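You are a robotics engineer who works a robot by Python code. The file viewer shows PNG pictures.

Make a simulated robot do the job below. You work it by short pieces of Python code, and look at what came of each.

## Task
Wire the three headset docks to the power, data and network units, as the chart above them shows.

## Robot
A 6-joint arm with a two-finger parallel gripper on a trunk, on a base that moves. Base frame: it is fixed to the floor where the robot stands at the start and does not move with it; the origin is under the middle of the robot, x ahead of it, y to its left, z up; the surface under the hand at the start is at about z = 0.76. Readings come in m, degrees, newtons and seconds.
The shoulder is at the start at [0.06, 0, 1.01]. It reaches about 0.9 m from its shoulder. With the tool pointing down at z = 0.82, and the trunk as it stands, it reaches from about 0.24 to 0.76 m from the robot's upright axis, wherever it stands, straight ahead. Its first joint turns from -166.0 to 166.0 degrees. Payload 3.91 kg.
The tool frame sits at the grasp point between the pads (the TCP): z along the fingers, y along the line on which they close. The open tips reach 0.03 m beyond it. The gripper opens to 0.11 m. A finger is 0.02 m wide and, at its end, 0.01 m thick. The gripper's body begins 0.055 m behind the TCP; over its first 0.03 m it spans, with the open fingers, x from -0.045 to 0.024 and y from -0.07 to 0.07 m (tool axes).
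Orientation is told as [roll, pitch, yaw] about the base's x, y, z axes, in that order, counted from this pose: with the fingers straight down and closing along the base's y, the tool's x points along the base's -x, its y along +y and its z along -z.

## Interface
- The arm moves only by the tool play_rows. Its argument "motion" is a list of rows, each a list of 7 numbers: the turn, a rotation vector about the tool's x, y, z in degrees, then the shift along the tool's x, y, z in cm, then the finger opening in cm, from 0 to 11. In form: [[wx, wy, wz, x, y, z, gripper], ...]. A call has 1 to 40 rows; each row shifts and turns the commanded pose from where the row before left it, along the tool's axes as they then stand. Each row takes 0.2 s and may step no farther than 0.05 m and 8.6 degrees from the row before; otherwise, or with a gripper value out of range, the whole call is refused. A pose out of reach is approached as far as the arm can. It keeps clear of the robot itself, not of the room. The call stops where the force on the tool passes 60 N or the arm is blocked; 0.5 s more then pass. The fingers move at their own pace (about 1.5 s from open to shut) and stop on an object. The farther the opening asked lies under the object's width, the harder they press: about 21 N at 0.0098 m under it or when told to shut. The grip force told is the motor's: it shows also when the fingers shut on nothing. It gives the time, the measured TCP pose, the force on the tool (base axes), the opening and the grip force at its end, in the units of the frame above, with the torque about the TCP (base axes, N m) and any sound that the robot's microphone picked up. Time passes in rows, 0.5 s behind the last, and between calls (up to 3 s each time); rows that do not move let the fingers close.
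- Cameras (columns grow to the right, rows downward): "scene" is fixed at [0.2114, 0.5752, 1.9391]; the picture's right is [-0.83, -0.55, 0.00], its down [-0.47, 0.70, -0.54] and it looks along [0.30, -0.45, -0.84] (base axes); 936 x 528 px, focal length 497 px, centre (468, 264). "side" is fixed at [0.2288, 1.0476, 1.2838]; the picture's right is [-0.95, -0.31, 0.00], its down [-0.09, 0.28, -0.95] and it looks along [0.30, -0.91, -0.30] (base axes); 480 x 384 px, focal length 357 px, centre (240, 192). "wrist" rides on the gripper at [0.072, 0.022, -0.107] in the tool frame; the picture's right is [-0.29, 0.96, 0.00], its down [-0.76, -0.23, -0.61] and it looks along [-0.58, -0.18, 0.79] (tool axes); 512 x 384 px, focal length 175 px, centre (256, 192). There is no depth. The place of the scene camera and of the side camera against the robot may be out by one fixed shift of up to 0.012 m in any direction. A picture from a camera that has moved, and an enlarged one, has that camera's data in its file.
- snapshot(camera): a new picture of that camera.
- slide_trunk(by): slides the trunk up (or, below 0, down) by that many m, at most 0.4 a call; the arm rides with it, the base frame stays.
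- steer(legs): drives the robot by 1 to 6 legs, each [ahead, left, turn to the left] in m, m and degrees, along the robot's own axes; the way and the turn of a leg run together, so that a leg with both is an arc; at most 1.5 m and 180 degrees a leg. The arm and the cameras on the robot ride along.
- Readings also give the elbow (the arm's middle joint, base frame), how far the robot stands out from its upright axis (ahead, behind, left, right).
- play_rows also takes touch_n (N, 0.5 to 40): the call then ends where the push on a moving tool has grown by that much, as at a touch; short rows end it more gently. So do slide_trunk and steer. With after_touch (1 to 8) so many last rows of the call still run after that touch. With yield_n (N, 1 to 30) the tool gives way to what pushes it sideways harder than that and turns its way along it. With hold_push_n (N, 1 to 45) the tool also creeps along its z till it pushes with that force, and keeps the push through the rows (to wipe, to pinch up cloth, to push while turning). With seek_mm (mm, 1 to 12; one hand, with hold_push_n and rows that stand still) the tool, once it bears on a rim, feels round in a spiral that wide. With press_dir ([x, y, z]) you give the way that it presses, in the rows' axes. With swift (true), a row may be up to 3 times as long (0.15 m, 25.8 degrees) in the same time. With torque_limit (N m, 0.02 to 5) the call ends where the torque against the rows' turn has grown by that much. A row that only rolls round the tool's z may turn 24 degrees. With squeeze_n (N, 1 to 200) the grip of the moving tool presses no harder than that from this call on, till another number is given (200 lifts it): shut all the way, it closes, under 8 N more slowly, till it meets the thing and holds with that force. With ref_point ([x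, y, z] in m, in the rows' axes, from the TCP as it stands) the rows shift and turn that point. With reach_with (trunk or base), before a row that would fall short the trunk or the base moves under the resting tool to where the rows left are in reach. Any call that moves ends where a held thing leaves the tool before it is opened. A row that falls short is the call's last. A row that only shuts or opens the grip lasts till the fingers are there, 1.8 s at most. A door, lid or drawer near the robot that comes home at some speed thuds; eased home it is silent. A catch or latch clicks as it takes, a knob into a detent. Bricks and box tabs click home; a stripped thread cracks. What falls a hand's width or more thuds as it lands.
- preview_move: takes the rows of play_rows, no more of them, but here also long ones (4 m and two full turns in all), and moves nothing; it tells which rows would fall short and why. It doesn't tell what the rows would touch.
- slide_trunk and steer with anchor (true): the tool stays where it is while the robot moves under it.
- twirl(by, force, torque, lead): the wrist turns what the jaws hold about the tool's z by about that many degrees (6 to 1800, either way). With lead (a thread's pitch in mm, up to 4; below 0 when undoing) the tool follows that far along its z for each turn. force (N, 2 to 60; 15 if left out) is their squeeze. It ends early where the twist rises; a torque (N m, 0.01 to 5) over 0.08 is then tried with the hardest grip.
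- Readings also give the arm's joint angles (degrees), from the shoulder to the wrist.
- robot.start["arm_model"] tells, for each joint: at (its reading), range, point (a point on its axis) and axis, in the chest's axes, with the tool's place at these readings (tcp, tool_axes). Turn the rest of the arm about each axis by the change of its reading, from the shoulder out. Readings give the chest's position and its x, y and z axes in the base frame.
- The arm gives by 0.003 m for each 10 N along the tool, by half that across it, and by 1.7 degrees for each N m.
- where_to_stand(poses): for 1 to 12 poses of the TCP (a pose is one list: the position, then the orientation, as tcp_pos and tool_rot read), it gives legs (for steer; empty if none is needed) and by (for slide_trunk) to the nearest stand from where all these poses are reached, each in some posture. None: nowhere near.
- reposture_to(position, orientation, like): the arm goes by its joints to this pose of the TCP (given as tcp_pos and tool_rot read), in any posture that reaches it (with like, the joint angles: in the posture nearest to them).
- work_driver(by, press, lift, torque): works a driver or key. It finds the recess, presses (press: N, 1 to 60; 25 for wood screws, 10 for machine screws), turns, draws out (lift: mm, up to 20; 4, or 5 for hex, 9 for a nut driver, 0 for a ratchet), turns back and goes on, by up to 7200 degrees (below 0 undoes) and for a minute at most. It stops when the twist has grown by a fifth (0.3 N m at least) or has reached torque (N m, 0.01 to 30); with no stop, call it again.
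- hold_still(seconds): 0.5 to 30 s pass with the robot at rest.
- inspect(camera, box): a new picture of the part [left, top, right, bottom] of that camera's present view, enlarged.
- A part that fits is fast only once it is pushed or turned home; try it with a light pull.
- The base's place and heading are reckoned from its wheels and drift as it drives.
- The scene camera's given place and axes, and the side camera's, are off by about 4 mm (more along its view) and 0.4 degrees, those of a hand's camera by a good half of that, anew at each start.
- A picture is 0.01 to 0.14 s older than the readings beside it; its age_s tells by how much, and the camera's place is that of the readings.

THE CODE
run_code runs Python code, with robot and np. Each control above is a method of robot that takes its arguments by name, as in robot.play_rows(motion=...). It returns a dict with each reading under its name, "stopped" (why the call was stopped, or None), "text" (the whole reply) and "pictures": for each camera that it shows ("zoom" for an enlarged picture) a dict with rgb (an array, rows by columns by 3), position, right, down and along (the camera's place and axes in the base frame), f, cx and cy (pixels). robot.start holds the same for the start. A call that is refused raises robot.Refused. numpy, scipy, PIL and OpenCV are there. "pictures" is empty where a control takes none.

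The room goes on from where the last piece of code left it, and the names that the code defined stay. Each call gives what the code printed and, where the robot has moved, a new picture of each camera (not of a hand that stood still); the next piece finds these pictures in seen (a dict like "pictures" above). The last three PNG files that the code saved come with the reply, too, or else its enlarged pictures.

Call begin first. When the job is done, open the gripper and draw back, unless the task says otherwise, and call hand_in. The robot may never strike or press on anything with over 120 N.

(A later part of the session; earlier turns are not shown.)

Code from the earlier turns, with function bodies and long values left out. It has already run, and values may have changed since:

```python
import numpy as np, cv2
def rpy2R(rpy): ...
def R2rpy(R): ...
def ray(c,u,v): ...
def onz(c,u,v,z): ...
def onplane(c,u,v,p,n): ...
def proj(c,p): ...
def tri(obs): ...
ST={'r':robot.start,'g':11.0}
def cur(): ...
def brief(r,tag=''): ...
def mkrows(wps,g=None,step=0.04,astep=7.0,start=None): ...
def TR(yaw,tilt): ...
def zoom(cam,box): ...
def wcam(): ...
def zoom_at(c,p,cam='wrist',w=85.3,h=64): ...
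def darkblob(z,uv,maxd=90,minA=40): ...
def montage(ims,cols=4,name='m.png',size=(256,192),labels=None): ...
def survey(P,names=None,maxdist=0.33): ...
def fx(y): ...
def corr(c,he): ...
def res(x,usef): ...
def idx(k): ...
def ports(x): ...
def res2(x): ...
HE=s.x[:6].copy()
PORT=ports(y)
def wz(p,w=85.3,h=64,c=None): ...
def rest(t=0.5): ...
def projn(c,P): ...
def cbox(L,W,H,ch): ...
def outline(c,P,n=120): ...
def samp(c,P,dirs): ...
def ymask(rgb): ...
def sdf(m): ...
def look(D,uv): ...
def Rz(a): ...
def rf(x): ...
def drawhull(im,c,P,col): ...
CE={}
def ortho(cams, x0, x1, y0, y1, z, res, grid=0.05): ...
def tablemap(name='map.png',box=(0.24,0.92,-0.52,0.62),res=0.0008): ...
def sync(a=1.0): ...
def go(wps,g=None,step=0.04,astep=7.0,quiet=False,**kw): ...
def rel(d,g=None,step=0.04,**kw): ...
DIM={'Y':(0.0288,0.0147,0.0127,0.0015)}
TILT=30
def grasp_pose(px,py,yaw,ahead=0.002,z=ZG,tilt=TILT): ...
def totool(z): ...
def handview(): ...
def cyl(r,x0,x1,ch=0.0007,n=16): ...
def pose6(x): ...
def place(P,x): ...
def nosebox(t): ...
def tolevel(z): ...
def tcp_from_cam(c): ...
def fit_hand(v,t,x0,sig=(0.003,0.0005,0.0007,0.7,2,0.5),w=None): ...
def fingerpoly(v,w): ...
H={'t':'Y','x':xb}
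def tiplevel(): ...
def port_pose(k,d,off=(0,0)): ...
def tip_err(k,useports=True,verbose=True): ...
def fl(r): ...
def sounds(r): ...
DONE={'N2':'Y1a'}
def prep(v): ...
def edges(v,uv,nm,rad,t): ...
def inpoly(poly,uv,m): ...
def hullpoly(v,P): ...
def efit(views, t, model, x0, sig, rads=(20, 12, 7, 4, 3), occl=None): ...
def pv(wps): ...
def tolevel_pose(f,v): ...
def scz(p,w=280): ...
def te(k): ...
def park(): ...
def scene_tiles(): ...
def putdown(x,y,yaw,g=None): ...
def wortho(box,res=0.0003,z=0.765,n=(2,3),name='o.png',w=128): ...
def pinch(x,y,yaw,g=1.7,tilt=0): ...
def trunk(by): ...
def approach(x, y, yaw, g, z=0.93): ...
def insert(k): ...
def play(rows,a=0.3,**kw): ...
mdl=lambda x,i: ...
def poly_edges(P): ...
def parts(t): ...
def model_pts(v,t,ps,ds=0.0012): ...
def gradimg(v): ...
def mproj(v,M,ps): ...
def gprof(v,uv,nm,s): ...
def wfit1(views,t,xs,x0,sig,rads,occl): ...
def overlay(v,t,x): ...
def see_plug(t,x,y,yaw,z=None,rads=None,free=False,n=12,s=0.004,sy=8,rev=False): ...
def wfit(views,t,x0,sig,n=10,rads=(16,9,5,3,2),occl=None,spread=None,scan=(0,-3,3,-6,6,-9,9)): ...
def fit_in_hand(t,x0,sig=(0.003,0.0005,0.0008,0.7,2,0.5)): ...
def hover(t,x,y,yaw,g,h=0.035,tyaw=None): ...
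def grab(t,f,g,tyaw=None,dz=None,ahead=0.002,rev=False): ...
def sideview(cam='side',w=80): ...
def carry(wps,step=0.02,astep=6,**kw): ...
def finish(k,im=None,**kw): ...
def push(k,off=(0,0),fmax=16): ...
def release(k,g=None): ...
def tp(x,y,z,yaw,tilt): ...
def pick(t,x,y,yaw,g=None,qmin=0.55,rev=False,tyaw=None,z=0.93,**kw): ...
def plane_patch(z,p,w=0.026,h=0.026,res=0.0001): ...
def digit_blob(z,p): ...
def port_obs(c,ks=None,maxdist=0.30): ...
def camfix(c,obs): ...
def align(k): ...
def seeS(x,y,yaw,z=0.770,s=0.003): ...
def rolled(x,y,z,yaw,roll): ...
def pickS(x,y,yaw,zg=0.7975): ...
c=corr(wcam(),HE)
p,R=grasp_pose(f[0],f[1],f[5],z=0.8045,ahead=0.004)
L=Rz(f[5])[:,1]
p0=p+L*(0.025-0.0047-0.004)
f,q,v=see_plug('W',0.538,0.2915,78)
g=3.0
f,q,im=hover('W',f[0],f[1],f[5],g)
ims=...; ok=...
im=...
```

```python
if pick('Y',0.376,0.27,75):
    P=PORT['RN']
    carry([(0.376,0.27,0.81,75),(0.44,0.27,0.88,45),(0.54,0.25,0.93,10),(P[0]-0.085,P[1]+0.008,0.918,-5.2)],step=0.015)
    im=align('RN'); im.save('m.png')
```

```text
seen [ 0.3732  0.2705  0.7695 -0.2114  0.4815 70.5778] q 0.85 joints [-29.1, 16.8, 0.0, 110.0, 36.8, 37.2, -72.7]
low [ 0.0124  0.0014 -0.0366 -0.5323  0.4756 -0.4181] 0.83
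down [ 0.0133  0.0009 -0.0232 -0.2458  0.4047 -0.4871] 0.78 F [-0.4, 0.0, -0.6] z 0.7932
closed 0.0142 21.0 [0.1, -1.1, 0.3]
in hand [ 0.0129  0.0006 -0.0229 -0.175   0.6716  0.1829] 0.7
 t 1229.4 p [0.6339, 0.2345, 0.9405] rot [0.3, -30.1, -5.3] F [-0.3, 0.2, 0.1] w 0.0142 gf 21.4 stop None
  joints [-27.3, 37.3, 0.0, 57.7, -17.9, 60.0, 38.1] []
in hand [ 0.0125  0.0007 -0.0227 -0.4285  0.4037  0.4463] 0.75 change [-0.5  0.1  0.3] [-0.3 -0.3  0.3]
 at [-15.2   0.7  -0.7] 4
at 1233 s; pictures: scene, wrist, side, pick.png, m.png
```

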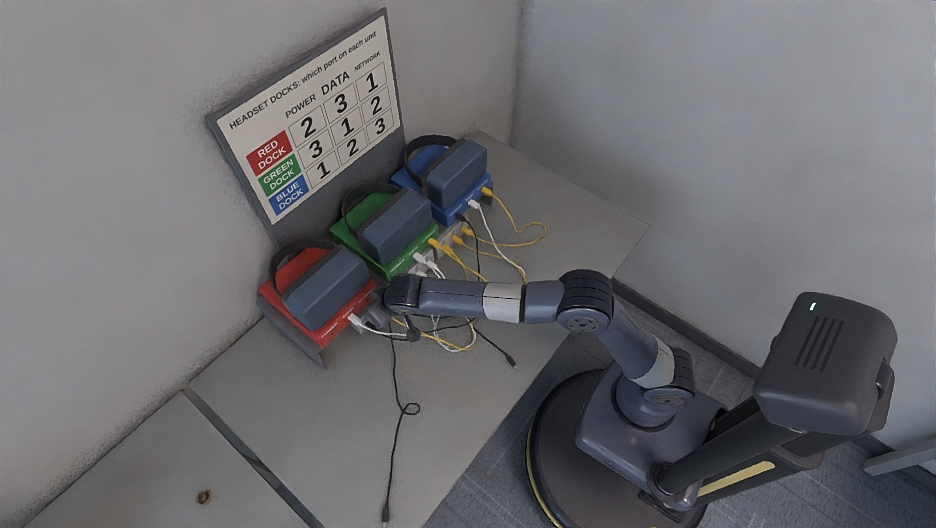

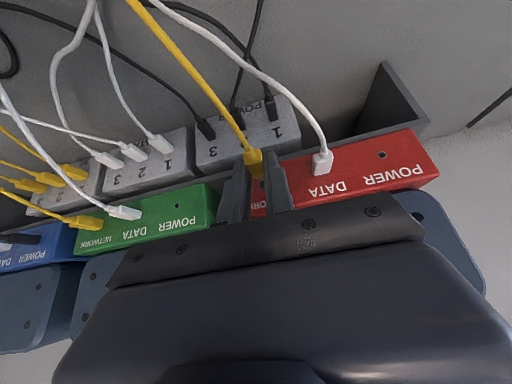

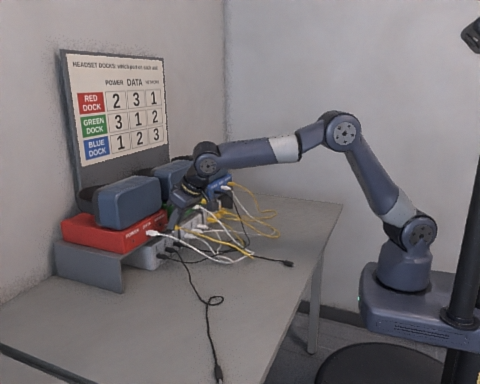

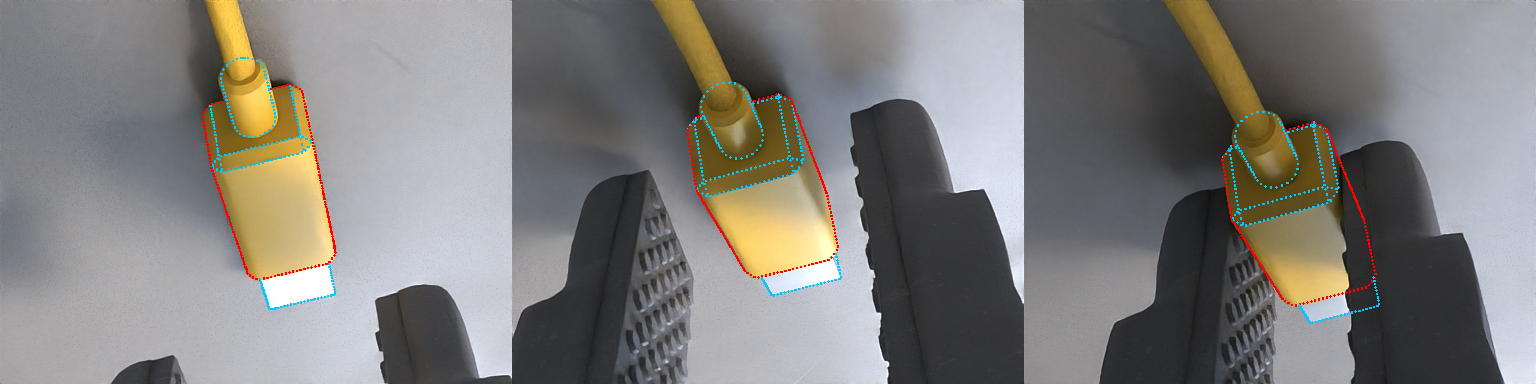

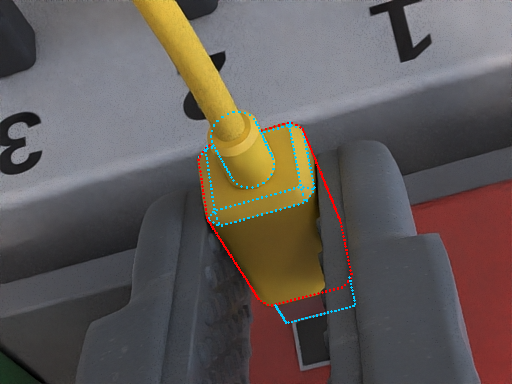

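```python
print(finish('RN',im))
if 'RN' in DONE:
    park(); T=tablemap()
```

```text
at [-3.5 -0.2 -0.2] 5 [0. 0. 0.]
 at [-1.9 -0.   0.8] 5 [-0.5 -0.5  0.5]
 at [-0.9 -0.7 -0.5] 5 [-0.5 -0.2 -0.2]
 at [ 0.6 -0.2 -0.2] 5 [-0.2 -0.1 -0.3]
 at [ 2.  -0.2 -0.1] 5 [-0.6 -0.3 -0.1]
   [ 3.4  0.2 -0.1] [-2.6 -0.2  0.3] []
   [ 5.1 -0.  -0.2] [-2.  -0.2  0.3] []
   [ 6.2 -0.  -0.1] [-3.8  1.4  1. ] []
   [ 7.6  0.1 -0.2] [-7.5  0.8 -0.2] []
   [ 8.3  0.1 -0.2] [-8.3  0.1 -0.1] []
   [ 9.8 -0.  -0.2] [-8.8 -0.   0.4] []
   [12.4  0.1 -0.2] [-8.9  0.1 -1.1] ['heard: snap']
   [12.7  0.1 -0.3] [-10.9   0.9  -1.7] []
   [12.7  0.1 -0.3] [-12.5   0.9  -0.9] []
   [12.8  0.2 -0.3] [-15.4   0.4   1.4] []
   [12.8  0.2 -0.3] [-16.    1.2   1.2] []
   [12.9  0.2 -0.3] [-21.   -1.3   2.9] []
depth 12.9 of 12.0 snap True
pull [1.6 1.9 0.5] depth [12.8  0.1 -0.2] []
True
at 1258 s; pictures: scene, wrist, side, ins.png, map.png
```

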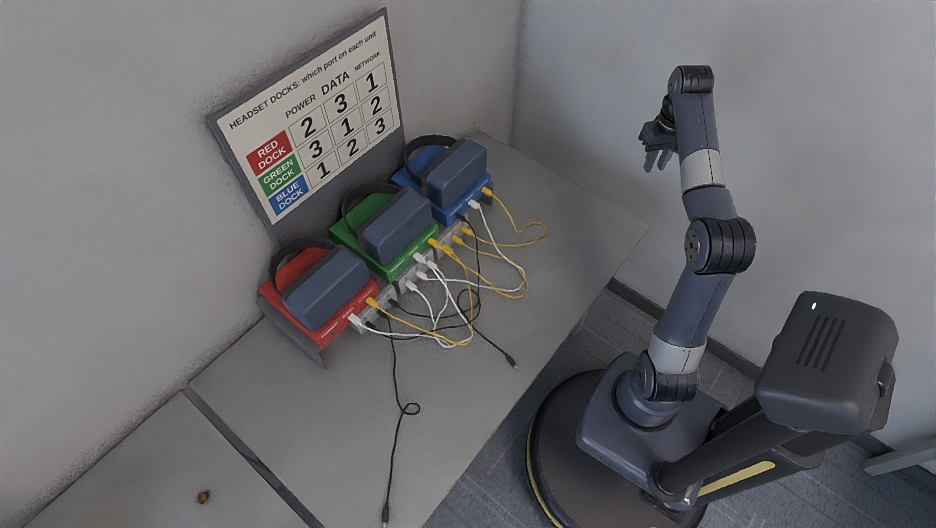

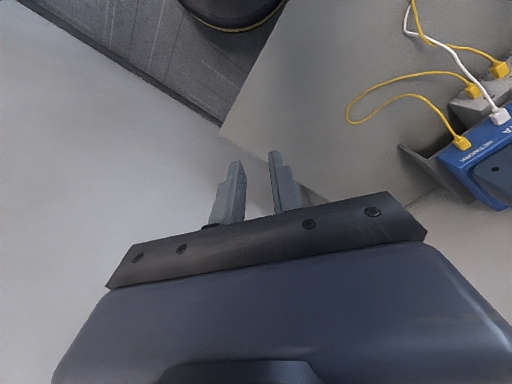

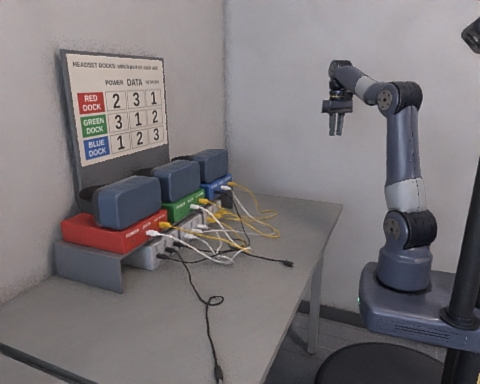

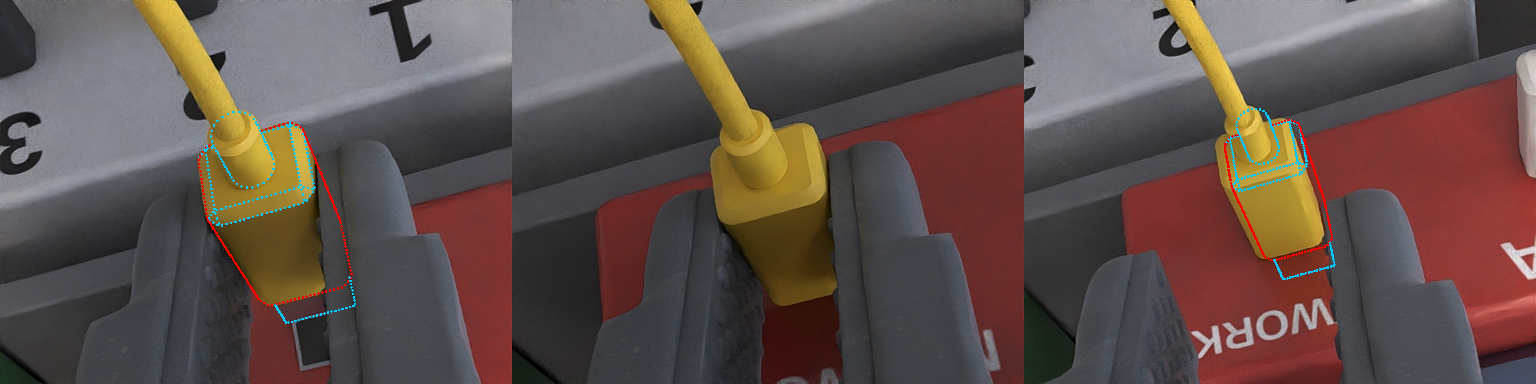

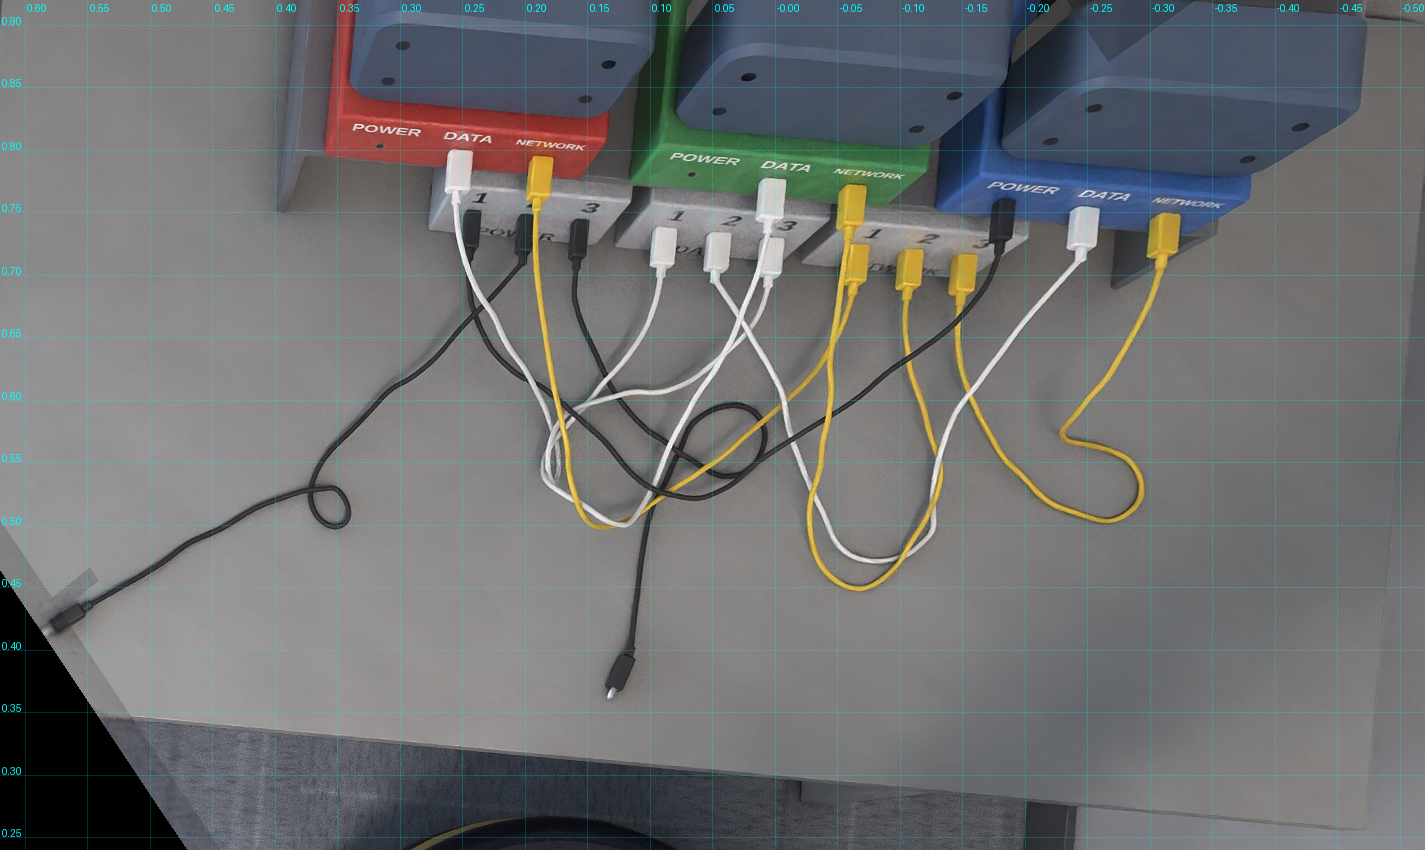

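```python
a=scz([0.56,0.06,0.775],w=130)
s=corr(robot.snapshot(camera='side')['pictures']['side'],CE['side']); u,v=proj(s,[0.56,0.06,0.78]); b=zoom('side',[u-45,v-36,u+45,v+36])
go([([0.44,0.05,0.93],TR(0,30))],step=0.04); rest()
c=wz([0.56,0.06,0.775],w=170,h=128)
montage([a['rgb'],b['rgb'],c['rgb']],cols=2,size=(768,540),name='m.png')
```

```text
t 1261.4 p [0.4428, 0.0471, 0.9303] rot [-0.1, -30.0, 0.1] F [0.2, 0.3, -0.2] w 0.023 gf 0.1 stop None
at 1262 s; pictures: scene, wrist, side, m.png
```

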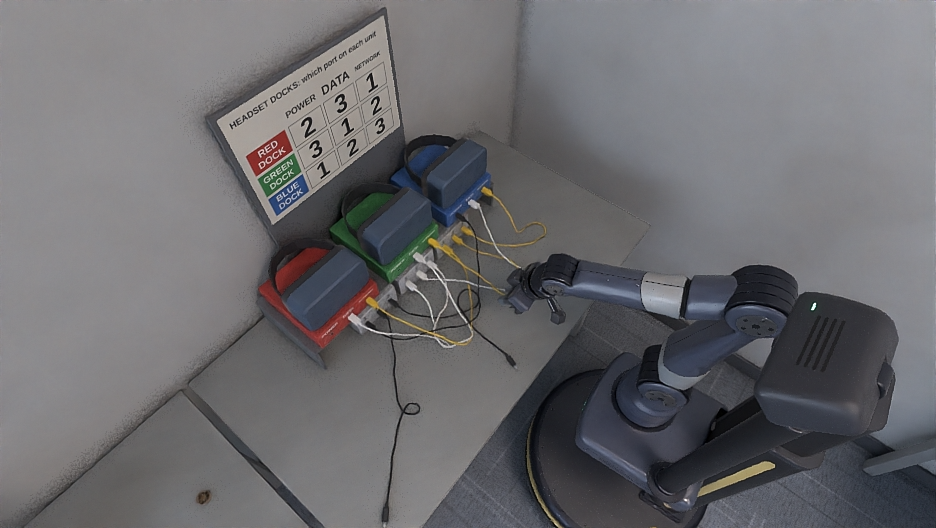

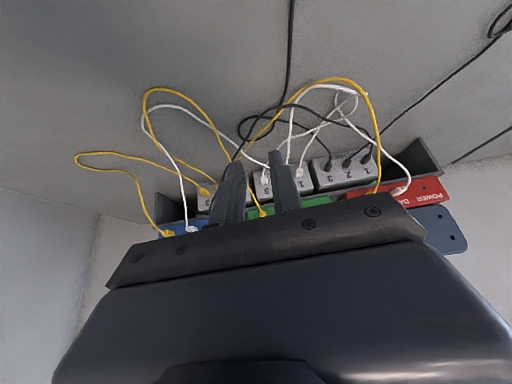

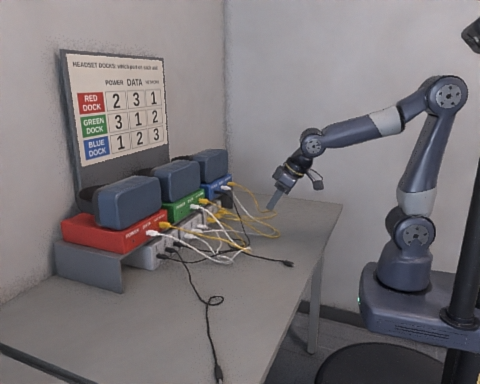

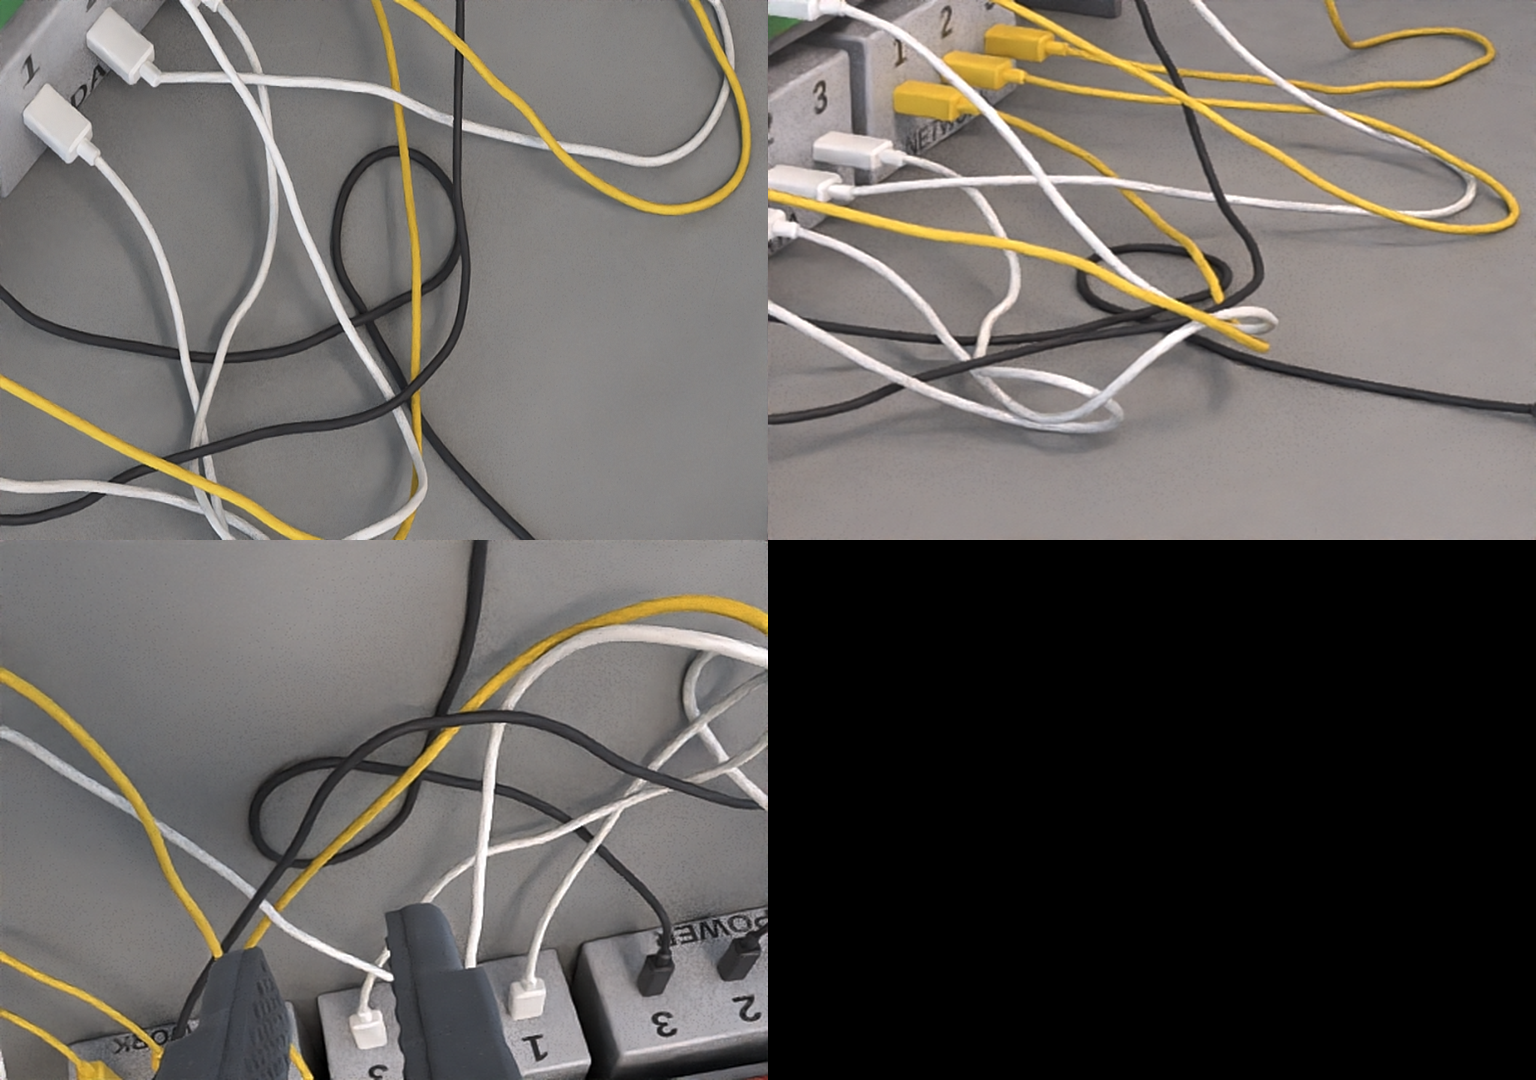

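```python
ok=pick('K',0.38,0.124,157,z=0.89); print(ok, ST['r']['joint angles'])
P=PORT['GP']
WK=[(0.38,0.124,0.80,157),(0.385,0.19,0.81,110),(0.42,0.21,0.86,60),(0.50,0.18,0.91,20),(0.56,0.15,0.925,0)]
if ok:
    W=[(np.array([x,y,z])-Rz(yaw)@np.array(H['x'][:3]),TR(yaw,TILT)) for x,y,z,yaw in WK]; print(pv(W))
```

```text
seen [  0.3805   0.1228   0.7681  -1.2363  -0.4689 156.1132] q 0.82 joints [-10.7, 30.2, 0.0, 89.8, 16.2, 86.0, -151.1]
low [ 0.0147 -0.0022 -0.0411 -0.6655 -0.6714 -0.0506] 0.8
down [ 0.0116  0.0001 -0.0232 -0.9269 -0.533   0.2512] 0.77 F [0.3, 0.1, 0.2] z 0.7908
closed 0.0109 20.3 [0.8, 0.4, 1.3]
in hand [ 0.0114  0.0006 -0.0236 -0.3078 -1.0339 -0.0717] 0.69
True [-10.3, 33.3, 0.0, 92.5, 16.8, 79.9, -152.5]
every row is in reach
at 1273 s; pictures: scene, wrist, side, pick.png
```

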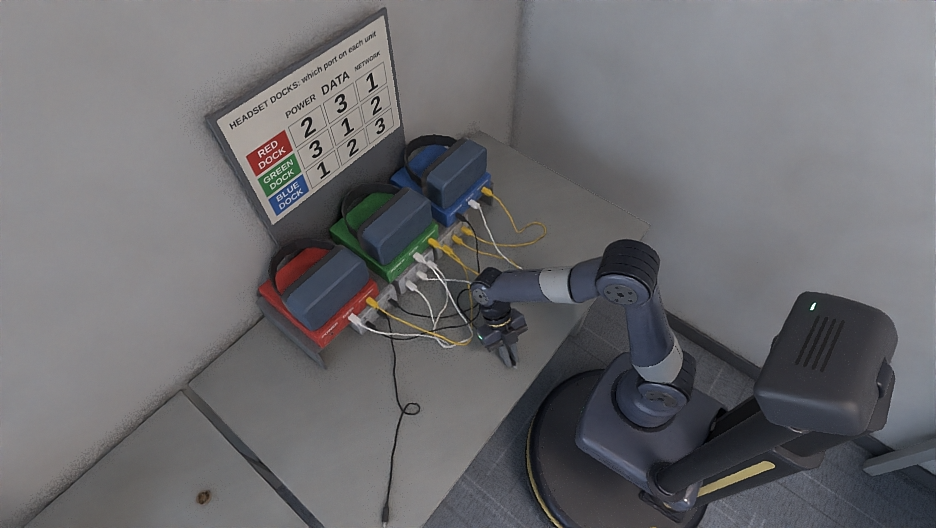

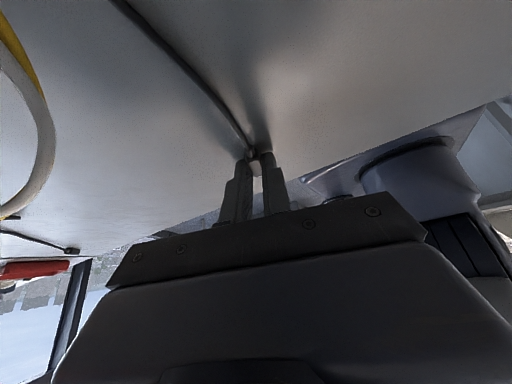

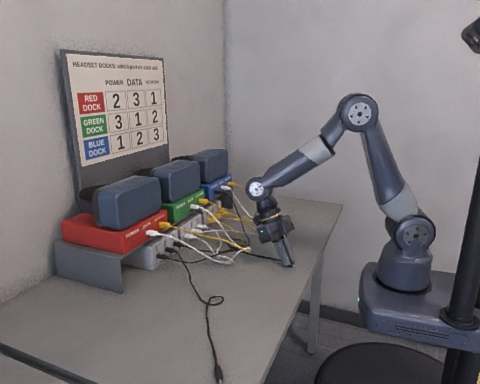

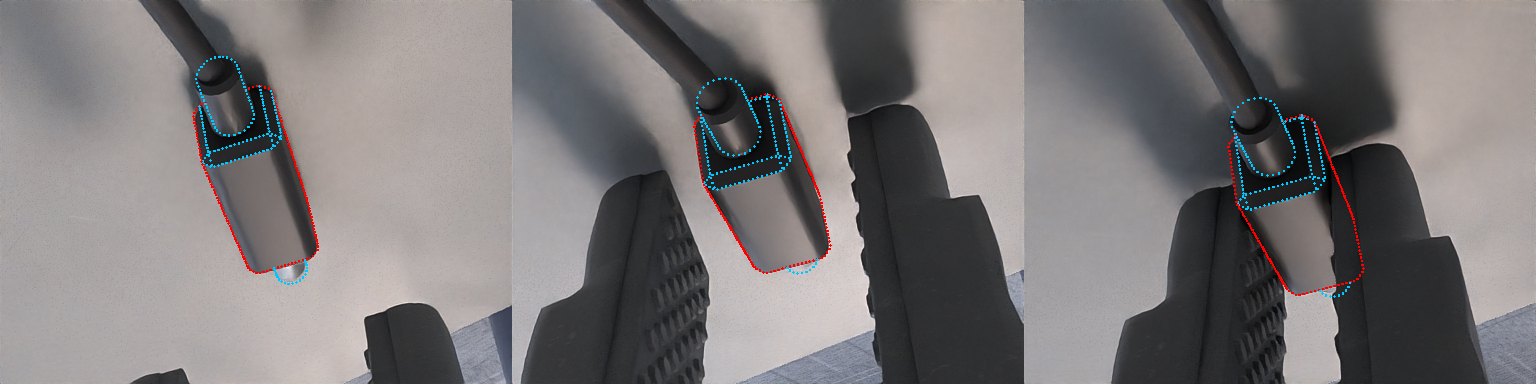

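```python
carry(WK,step=0.012,astep=5); rest()
x,q,v=fit_in_hand('K',H['x']); print(x,q,ST['r']['force'])
s=corr(robot.snapshot(camera='side')['pictures']['side'],CE['side']); u,vv=proj(s,[0.56,0.12,0.83]); b=zoom('side',[u-70,vv-56,u+70,vv+56])
montage([overlay(v,'K',x),b['rgb']],cols=2,size=(640,480),name='m.png')
```

```text
t 1280.5 p [0.5464, 0.1473, 0.9469] rot [0.2, -30.0, 0.1] F [-0.2, -0.4, -0.6] w 0.0109 gf 20.7 stop None
  joints [-20.9, 18.8, 0.0, 83.2, -13.1, 50.4, 26.8] []
[ 0.0115  0.0005 -0.0238 -0.5622 -0.896   0.5364] 0.6602712948361246 [0.5, -0.3, -0.4]
at 1281 s; pictures: scene, wrist, side, m.png
```

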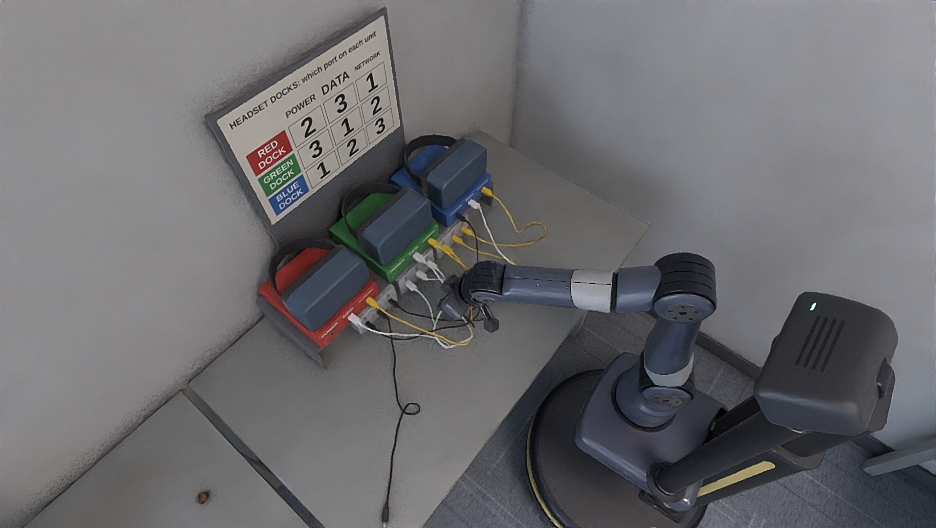

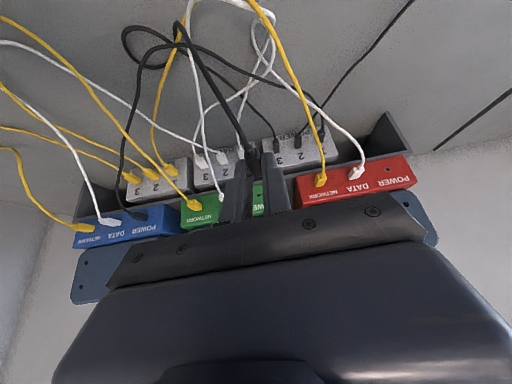

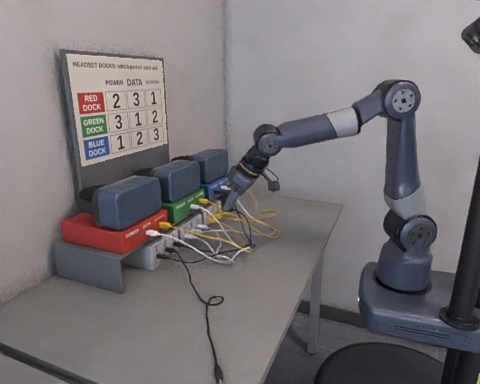

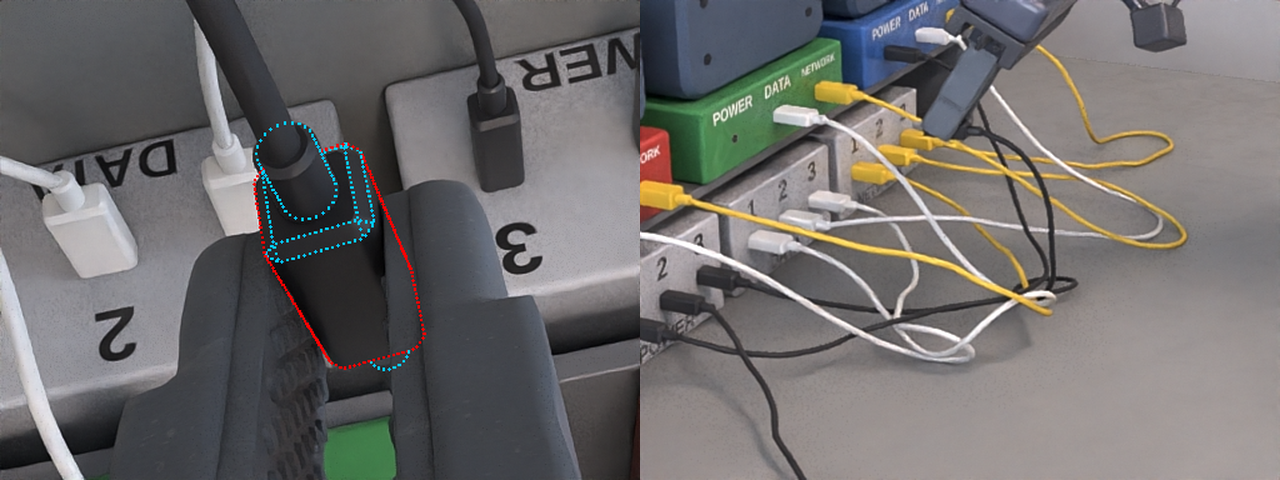

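```python
carry([(P[0]-0.085,P[1]+0.008,0.908,-5.2)],step=0.012)
im=align('GP'); print(ST['r']['force'])
if abs(ST['r']['force'][0])<3:
    print(finish('GP',im))
if 'GP' in DONE:
    park(); T=tablemap()
```

```text
t 1283.0 p [0.6268, 0.1266, 0.9324] rot [0.3, -30.1, -5.6] F [-0.2, -0.1, -0.7] w 0.0109 gf 21.0 stop None
  joints [-16.2, 30.2, 0.0, 70.0, -13.3, 52.1, 27.3] []
in hand [ 0.0115  0.0005 -0.0238 -0.5628 -0.7096  0.5778] 0.71 change [ 0.2 -0.1 -0.2] [-0.3  0.3  0.6]
 at [-17.9  -0.2   0.5] 4
[0.0, 0.0, -0.3]
 at [-2.4  1.2 -0.2] 4 [0. 0. 0.]
 at [-2.5  0.3 -0.3] 4 [-1.   0.  -1.2]
 at [-1.1  0.2 -0. ] 4 [ 0.   0.6 -0.7]
 at [0.2 0.3 0.7] 4 [-0.9  1.3 -0.9]
 at [1.  0.3 0.7] 4 [-2.3  0.3  0.9]
 at [1.8 0.2 0.7] 4 [-2.6  0.5  2.2]
   [3.  0.3 0.8] [-4.7  1.3  2.5] []
   [3.9 0.3 0.7] [-8.6  0.5  2.4] []
   [4.7 0.4 0.8] [-10.8   2.6   1.9] []
   [6.3 0.3 0.7] [-8.7  1.2  2.2] []
   [8.3 0.3 0.7] [-7.9  0.8  3.6] ['heard: snap']
   [8.9 0.2 0.7] [-8.4  0.1  3.6] []
   [8.9 0.2 0.7] [-10.8   0.7   3. ] []
   [9.1 0.2 0.6] [-17.6   1.1   4.9] []
depth 9.1 of 9.0 snap True
pull [3.3 2.6 3.6] depth [8.8 0.3 0.8] []
True
at 1308 s; pictures: scene, wrist, side, ins.png, map.png
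```

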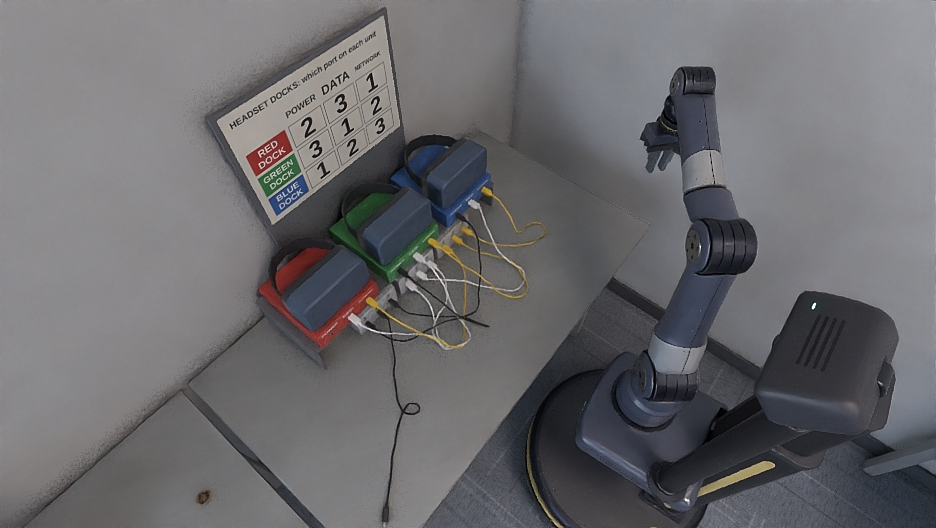

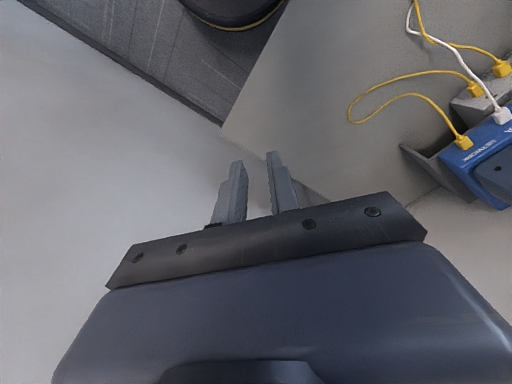

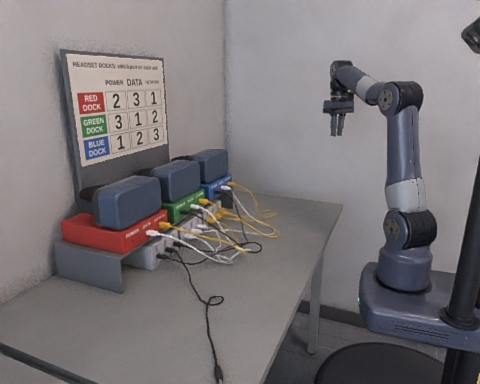

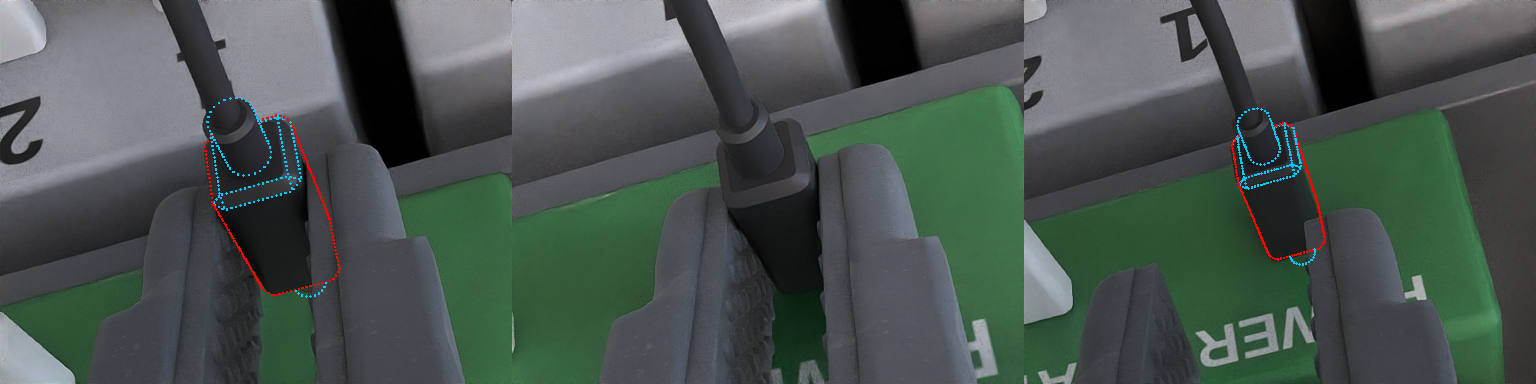

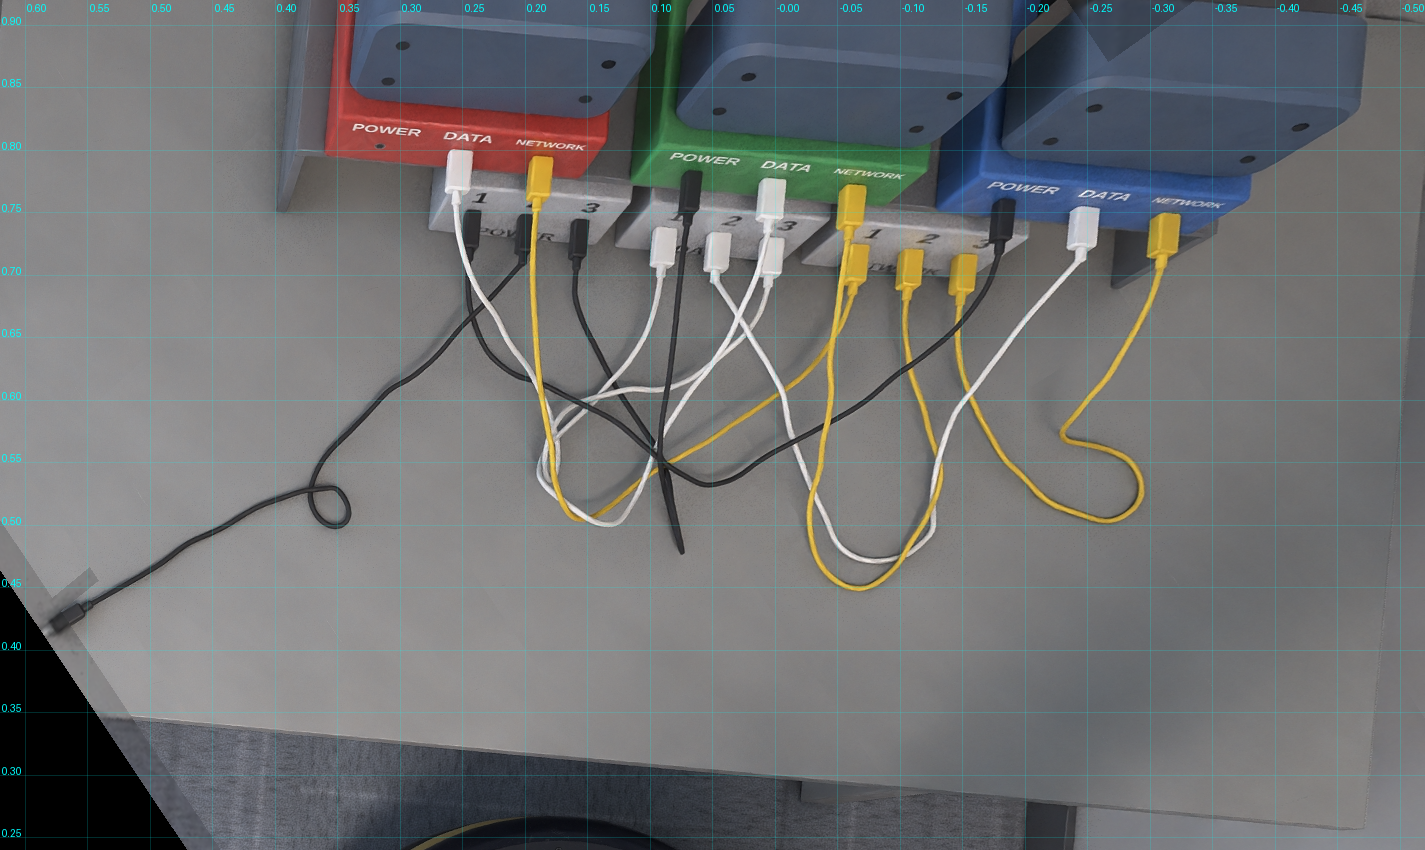

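```python
if pick('K',0.425,0.568,119,z=0.92):
    P=PORT['RP']
    carry([(0.425,0.565,0.80,119),(0.46,0.53,0.84,80),(0.52,0.46,0.89,35),(0.59,0.39,0.915,5),(P[0]-0.085,P[1]+0.008,0.912,-5.2)],step=0.015)
    im=align('RP'); im.save('m.png')
```

```text
seen [  0.424    0.5667   0.7683  -1.597   -1.3711 121.736 ] q 0.72 joints [-48.2, 59.8, 0.0, 38.0, 29.5, 73.4, -76.9]
low [ 0.0111  0.0004 -0.0396 -1.5701 -0.9551  0.1827] 0.69
down [ 0.0121  0.0007 -0.0233 -3.1063 -0.1387 -0.3616] 0.73 F [-0.5, -0.2, -0.2] z 0.7928
closed 0.0111 21.1 [0.4, -0.5, -0.4]
in hand [ 0.0134  0.0007 -0.0236 -0.1258 -0.4746  0.2954] 0.63
 t 1326.3 p [0.6459, 0.3512, 0.9356] rot [0.2, -30.1, -5.3] F [0.6, -1.3, -0.5] w 0.0111 gf 20.5 stop None
  joints [-36.6, 50.7, 0.0, 36.1, -20.5, 70.7, 44.6] []
in hand [ 0.0134  0.0007 -0.0238 -0.2493 -0.3094  0.7301] 0.6 change [ 0.   0.  -0.1] [-0.1  0.2  0.4]
 at [-17.4  -1.   -1.8] 1
at 1330 s; pictures: scene, wrist, side, pick.png, m.png
```

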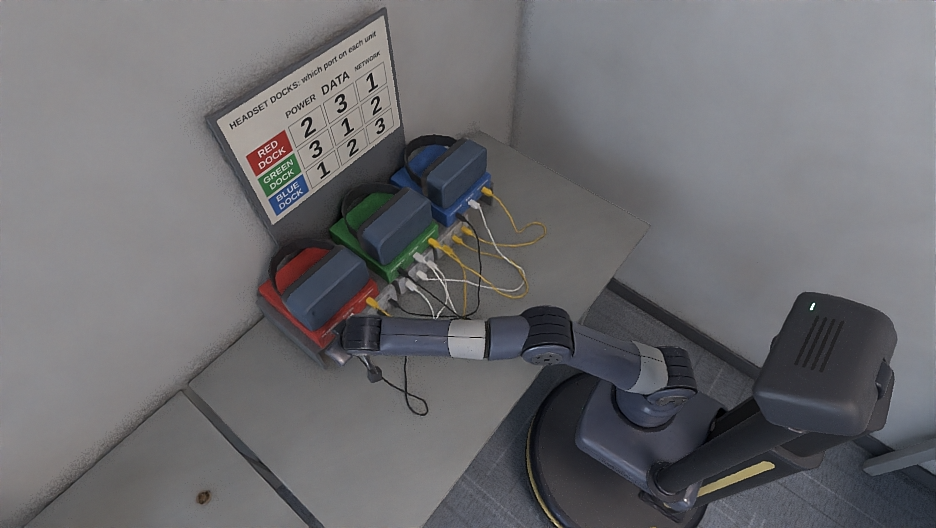

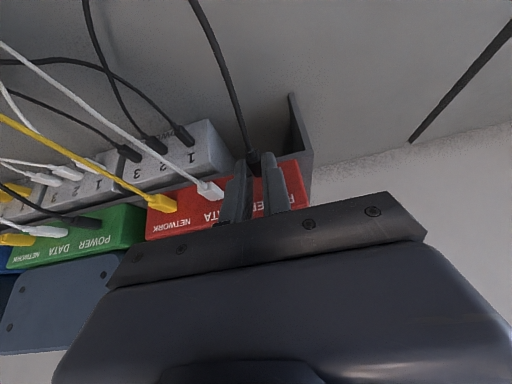

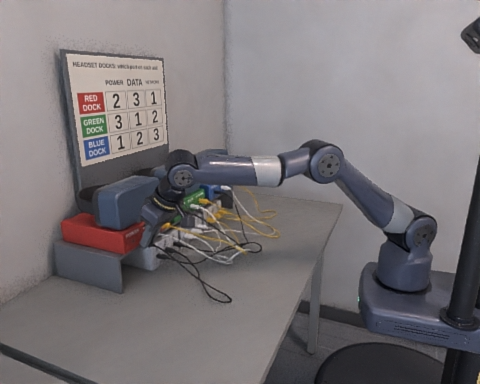

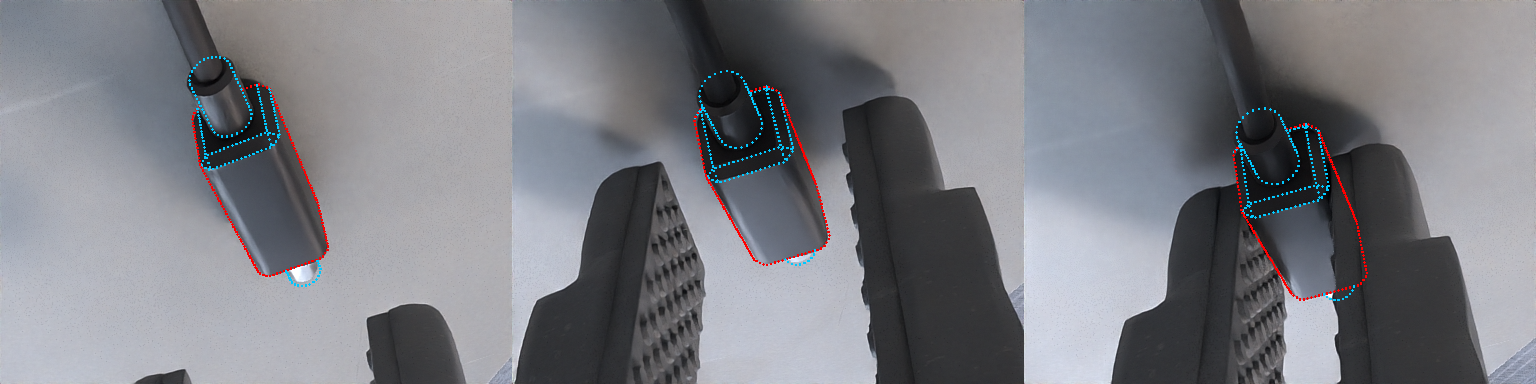

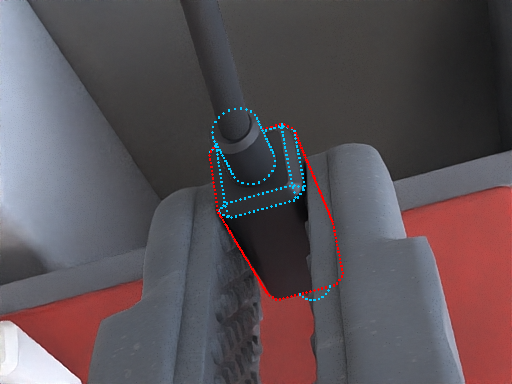

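```python
print(finish('RP',im))
if 'RP' in DONE:
    park(); T=tablemap()
```

```text
at [-3.3 -0.2  1.6] 1 [0. 0. 0.]
 at [-4.   0.7  0.8] 1 [-0.3 -0.1 -0.2]
 at [-2.3 -0.4 -0.3] 1 [ 0.2 -0.6  0.3]
 at [-1.   0.2  0.5] 1 [ 0.2 -0.5  1.3]
 at [0.5 0.  0.1] 1 [-1.9  0.4  2.9]
 at [1.6 0.4 0.5] 1 [-4.  -0.9  3.4]
 at [2.6 0.4 0.7] 1 [-6.4 -1.9  3.4]
   [3.5 0.6 0.8] [-9.  -2.5  2.2] []
   [4.5 0.3 0.5] [-9.4 -1.1  3.1] []
   [4.6 0.3 0.5] [-11.6  -2.4   1.7] []
   [7.8 0.4 0.5] [-8.1  0.2  3.7] ['heard: snap']
   [7.6 1.  1.3] [-10.6  -0.4   2.1] []
   [8.6 0.4 0.3] [-15.4  -1.3   2. ] []
   [8.2 0.8 0.7] [-18.6  -2.5   3. ] []
depth 8.2 of 9.0 snap True
pull [3.2 2.3 3.9] depth [ 9.   0.  -0.1] []
True
at 1352 s; pictures: scene, wrist, side, ins.png, map.png
```

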